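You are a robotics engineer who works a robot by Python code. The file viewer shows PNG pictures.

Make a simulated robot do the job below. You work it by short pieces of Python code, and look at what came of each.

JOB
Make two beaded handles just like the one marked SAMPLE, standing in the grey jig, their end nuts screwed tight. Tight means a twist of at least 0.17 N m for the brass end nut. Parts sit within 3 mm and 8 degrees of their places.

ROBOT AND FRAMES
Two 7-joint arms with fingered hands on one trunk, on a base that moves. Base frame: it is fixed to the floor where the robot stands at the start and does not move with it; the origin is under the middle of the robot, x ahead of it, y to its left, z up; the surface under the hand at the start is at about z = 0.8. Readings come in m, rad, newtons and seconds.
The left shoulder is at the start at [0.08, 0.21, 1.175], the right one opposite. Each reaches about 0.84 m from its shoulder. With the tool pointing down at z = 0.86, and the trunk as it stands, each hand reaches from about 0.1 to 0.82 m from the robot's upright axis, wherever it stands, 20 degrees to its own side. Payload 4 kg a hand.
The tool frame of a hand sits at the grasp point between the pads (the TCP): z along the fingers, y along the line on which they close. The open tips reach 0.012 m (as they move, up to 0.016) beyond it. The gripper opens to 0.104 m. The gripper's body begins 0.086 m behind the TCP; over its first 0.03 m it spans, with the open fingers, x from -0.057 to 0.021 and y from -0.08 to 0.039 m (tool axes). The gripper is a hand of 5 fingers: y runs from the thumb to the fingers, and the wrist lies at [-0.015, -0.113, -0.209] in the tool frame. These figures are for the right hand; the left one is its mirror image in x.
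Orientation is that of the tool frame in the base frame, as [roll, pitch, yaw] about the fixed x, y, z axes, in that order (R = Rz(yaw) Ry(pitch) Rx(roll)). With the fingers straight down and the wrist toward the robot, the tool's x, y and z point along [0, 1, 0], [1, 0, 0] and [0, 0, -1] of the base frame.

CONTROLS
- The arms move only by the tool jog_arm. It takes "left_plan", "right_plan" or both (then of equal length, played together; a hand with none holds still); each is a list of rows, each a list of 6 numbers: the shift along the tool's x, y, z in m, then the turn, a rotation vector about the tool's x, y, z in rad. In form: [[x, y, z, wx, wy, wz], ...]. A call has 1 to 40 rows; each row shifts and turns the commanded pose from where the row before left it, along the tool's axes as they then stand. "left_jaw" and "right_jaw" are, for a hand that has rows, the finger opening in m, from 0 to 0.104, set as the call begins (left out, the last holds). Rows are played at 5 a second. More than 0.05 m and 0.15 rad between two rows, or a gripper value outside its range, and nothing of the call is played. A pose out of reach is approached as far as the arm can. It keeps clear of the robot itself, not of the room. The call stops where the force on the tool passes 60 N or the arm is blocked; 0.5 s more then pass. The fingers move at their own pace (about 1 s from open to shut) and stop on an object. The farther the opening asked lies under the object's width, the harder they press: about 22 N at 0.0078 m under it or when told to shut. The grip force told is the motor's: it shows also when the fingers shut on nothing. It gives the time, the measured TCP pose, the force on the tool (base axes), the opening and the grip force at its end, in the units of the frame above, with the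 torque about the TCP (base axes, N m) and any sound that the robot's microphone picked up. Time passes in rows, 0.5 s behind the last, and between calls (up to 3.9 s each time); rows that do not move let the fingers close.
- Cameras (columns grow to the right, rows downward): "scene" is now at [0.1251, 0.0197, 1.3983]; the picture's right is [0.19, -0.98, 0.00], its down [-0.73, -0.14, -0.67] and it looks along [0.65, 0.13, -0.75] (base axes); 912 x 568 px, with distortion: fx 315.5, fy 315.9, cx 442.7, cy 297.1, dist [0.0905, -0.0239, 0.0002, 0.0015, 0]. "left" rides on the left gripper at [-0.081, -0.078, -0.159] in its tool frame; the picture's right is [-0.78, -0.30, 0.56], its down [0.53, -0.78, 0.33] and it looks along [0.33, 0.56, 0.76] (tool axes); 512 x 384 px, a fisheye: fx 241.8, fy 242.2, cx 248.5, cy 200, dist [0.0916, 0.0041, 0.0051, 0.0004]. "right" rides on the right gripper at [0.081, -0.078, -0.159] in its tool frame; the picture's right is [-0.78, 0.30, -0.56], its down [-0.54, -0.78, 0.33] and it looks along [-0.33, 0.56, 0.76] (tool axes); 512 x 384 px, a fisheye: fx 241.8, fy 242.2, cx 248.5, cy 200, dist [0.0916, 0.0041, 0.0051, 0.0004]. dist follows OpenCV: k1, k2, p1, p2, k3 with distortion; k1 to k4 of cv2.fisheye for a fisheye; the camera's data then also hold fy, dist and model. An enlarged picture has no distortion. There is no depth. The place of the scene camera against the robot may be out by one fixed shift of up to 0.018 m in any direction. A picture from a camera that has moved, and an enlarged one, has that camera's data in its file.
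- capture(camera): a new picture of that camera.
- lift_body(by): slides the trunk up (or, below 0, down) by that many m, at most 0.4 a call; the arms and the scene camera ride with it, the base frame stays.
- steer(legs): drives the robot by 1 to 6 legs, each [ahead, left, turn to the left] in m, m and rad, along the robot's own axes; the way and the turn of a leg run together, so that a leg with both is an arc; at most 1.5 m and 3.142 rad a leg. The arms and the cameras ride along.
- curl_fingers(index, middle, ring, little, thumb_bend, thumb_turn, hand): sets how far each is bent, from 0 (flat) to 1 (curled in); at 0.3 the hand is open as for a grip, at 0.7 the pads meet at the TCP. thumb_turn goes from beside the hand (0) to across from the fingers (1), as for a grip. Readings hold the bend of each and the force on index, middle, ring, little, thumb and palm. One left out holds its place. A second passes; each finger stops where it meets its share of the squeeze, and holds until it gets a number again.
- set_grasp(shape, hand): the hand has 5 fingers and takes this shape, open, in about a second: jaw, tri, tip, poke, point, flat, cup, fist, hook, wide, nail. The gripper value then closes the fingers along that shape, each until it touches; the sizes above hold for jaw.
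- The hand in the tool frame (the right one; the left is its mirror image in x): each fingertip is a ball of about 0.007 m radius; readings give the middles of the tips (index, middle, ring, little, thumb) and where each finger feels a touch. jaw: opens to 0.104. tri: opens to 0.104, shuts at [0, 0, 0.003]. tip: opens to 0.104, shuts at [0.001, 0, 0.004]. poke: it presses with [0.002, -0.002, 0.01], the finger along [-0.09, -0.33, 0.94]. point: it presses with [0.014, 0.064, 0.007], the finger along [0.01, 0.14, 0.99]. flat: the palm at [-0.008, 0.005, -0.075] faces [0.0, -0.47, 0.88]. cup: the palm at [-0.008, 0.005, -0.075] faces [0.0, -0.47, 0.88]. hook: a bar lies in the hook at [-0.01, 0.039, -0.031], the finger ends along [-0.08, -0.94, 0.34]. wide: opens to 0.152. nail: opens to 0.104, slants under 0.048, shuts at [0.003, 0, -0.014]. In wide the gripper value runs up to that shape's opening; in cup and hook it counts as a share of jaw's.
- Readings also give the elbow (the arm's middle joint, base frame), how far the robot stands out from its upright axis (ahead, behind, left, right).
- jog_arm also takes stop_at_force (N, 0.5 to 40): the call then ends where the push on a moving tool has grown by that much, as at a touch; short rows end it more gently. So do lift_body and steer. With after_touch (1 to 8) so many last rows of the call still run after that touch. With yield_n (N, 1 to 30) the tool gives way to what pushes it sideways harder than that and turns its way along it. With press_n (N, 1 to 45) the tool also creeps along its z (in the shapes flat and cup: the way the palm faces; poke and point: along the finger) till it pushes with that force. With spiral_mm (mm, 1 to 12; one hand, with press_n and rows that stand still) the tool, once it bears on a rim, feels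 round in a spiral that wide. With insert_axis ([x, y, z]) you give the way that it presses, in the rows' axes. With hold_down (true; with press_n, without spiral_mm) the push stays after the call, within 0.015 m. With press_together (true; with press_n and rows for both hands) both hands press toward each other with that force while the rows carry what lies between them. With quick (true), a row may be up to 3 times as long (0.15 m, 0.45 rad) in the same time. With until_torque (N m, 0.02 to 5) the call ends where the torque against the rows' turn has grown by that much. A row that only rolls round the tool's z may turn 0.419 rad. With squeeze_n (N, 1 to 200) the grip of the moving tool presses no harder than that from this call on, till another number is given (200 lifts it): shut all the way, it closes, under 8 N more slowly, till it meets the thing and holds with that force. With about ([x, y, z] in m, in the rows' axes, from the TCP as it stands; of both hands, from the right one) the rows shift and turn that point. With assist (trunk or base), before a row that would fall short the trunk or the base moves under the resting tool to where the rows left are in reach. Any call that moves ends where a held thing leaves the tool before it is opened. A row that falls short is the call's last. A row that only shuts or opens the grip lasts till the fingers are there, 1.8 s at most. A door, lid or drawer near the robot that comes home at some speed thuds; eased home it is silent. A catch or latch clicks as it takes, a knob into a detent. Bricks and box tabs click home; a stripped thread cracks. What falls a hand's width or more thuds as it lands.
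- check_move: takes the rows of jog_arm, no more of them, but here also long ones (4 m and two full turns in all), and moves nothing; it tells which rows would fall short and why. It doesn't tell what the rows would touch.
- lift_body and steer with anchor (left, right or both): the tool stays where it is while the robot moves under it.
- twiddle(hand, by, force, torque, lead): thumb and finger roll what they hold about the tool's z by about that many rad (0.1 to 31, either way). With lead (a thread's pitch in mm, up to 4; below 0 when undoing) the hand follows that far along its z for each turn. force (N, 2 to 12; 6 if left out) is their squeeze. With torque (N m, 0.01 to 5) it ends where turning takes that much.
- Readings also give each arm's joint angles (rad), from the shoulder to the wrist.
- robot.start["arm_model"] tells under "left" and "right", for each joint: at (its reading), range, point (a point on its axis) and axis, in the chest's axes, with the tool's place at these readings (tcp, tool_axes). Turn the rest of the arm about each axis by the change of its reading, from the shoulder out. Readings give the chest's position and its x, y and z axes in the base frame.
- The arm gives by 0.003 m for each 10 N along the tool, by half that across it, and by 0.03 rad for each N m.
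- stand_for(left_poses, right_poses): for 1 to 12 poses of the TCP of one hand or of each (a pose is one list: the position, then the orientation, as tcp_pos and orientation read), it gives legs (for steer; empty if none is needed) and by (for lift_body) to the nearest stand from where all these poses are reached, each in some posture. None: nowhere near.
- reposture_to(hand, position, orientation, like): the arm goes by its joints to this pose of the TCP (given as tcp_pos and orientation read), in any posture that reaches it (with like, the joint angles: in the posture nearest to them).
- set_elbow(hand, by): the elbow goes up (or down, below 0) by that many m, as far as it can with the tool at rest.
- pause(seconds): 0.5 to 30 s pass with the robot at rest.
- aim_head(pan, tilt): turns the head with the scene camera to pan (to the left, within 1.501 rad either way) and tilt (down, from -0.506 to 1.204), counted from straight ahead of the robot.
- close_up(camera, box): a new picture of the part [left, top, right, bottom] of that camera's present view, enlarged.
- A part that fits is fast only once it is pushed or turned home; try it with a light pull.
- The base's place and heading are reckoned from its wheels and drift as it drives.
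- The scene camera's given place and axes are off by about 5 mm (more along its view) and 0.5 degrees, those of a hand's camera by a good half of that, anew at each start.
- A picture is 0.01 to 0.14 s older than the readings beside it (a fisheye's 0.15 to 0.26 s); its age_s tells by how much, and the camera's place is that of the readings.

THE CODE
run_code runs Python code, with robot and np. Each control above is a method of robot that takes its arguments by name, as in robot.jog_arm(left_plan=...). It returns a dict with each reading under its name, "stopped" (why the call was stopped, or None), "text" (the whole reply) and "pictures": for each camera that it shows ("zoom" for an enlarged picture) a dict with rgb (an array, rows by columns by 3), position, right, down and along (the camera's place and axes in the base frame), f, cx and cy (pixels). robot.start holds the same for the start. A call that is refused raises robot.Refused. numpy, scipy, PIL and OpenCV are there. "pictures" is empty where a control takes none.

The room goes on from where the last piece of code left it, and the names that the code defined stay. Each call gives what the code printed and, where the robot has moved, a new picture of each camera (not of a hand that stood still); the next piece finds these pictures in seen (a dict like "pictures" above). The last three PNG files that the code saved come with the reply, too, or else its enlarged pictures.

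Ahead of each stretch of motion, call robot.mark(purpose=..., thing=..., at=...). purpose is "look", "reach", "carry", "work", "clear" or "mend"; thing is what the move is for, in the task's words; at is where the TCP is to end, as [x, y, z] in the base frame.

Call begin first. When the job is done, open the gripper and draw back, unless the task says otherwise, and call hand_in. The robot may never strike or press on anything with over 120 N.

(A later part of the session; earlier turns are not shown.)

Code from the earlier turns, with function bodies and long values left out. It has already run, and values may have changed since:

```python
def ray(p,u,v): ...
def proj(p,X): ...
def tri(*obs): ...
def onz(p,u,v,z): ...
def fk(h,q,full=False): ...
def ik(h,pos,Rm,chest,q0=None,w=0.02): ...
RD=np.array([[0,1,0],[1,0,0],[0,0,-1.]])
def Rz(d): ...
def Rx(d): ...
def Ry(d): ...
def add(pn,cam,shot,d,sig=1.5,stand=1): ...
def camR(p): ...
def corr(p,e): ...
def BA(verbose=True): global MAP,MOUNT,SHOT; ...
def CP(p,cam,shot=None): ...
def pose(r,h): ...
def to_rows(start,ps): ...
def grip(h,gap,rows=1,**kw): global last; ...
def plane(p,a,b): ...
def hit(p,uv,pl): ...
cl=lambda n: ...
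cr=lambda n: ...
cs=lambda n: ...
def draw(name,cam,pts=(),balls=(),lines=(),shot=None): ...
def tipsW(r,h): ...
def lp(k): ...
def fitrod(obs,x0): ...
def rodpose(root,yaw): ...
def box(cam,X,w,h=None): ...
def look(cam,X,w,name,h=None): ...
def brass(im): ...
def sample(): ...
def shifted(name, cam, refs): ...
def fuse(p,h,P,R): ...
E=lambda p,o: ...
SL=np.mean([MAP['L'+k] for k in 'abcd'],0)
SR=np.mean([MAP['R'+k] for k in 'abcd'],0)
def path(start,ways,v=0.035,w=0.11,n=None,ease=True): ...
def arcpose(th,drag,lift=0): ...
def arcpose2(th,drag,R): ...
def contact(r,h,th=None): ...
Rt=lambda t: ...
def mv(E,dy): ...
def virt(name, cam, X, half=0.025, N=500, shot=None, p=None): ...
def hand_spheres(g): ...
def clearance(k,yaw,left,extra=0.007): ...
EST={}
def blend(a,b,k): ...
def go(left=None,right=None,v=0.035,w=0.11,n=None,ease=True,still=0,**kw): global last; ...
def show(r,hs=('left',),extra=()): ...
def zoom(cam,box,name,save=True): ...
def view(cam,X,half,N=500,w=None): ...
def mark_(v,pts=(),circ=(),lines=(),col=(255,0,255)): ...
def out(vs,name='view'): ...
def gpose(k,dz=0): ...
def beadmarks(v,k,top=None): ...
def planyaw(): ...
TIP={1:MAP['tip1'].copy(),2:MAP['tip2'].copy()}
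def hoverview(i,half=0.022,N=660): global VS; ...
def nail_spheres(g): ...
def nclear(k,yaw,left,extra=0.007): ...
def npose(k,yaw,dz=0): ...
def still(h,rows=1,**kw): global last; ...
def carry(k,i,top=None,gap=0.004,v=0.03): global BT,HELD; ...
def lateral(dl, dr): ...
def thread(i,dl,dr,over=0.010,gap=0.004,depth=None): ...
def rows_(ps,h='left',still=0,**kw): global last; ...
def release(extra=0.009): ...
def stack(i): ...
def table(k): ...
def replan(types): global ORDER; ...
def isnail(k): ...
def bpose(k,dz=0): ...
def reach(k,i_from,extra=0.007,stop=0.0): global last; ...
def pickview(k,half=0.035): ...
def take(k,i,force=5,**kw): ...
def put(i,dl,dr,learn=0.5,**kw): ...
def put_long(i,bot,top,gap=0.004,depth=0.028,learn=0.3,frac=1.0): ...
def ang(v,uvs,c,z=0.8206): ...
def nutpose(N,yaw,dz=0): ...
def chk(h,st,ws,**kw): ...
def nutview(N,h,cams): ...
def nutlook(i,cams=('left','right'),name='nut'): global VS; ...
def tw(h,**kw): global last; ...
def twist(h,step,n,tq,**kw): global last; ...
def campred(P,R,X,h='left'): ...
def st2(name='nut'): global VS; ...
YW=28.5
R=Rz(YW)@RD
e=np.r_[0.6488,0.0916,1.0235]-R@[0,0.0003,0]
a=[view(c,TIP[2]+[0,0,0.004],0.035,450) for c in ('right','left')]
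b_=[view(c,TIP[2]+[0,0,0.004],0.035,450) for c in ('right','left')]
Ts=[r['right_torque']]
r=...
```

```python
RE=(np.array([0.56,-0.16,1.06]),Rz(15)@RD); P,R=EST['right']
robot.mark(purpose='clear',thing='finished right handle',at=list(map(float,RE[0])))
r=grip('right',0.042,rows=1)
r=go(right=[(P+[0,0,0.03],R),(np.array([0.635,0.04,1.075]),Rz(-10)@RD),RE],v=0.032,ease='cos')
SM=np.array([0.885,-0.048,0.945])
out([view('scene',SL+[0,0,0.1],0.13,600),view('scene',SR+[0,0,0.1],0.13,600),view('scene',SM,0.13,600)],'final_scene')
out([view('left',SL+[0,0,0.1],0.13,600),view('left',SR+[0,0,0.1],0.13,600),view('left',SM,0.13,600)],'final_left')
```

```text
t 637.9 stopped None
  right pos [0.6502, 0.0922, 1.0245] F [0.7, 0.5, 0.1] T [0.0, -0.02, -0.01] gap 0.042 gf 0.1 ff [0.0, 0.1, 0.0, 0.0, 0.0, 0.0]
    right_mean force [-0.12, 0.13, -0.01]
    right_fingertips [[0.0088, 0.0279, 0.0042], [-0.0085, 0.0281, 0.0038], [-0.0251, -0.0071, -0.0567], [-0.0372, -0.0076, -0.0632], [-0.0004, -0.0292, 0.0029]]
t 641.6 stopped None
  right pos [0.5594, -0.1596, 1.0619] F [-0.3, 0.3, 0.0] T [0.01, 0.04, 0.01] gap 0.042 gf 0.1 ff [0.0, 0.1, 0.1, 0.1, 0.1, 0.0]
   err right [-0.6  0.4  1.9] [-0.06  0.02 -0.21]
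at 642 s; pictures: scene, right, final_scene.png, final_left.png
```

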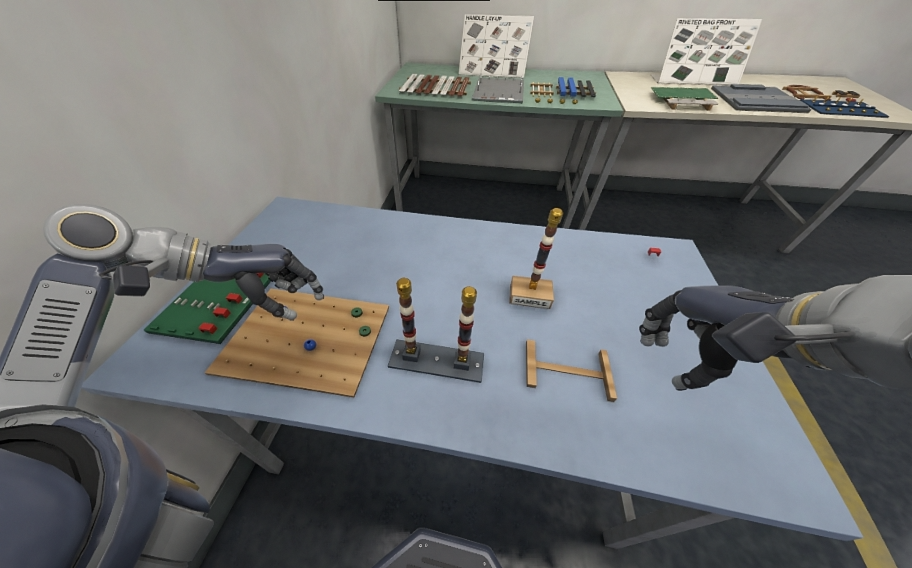

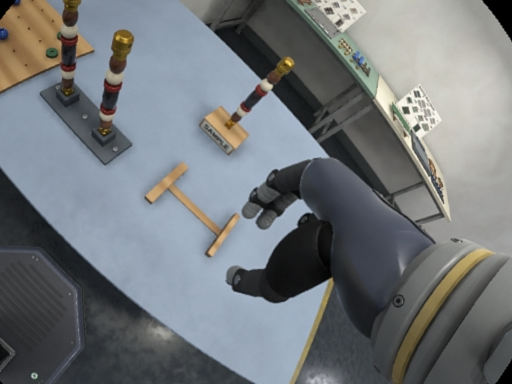

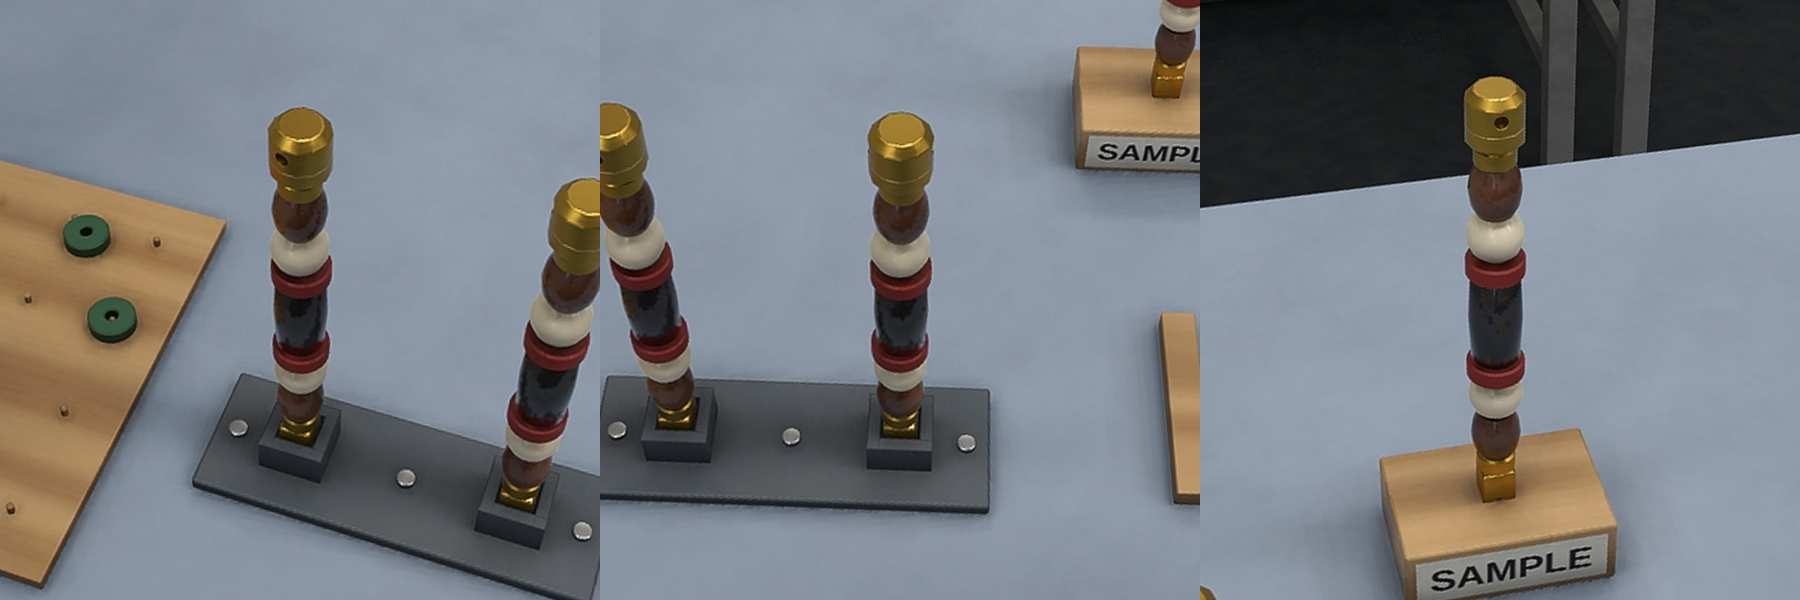

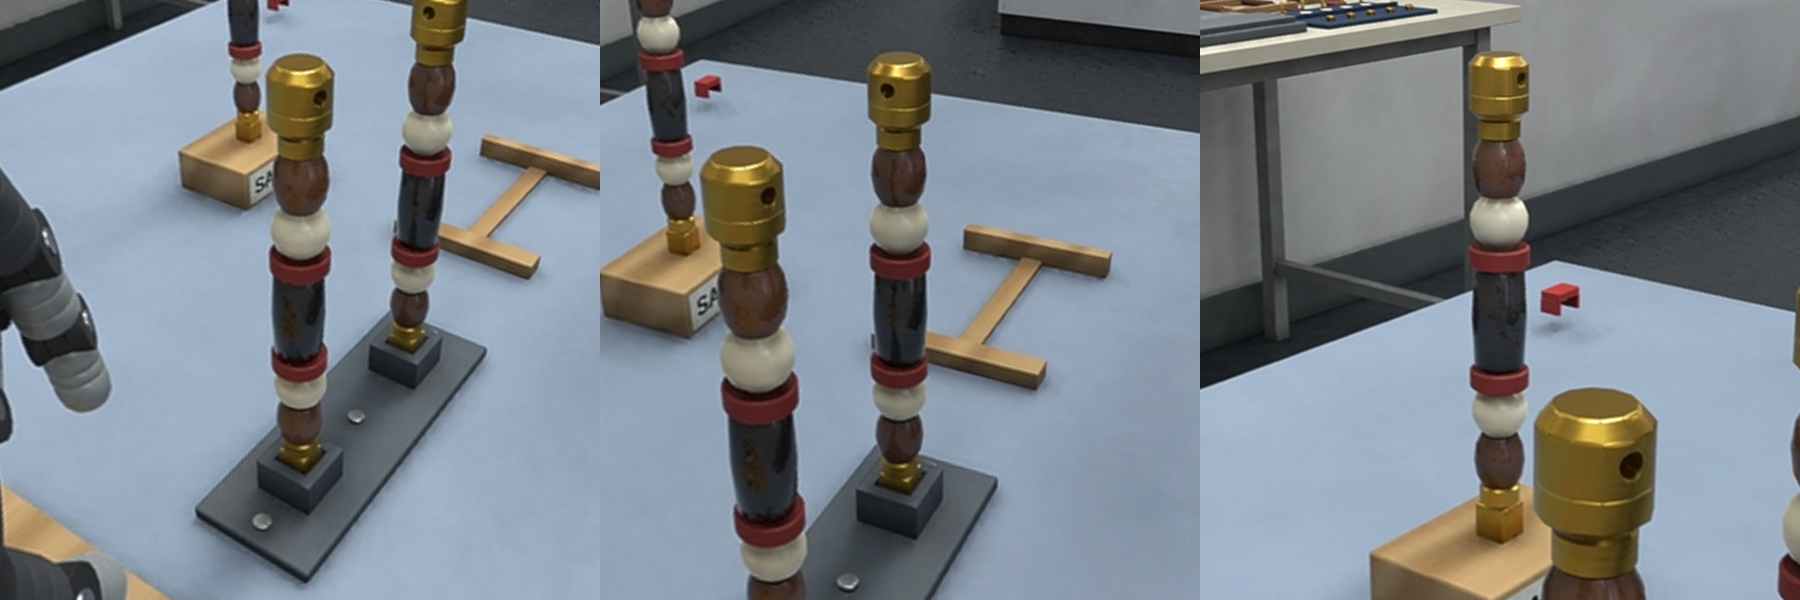

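Request:
hand_in()

```text
Handed in.
```

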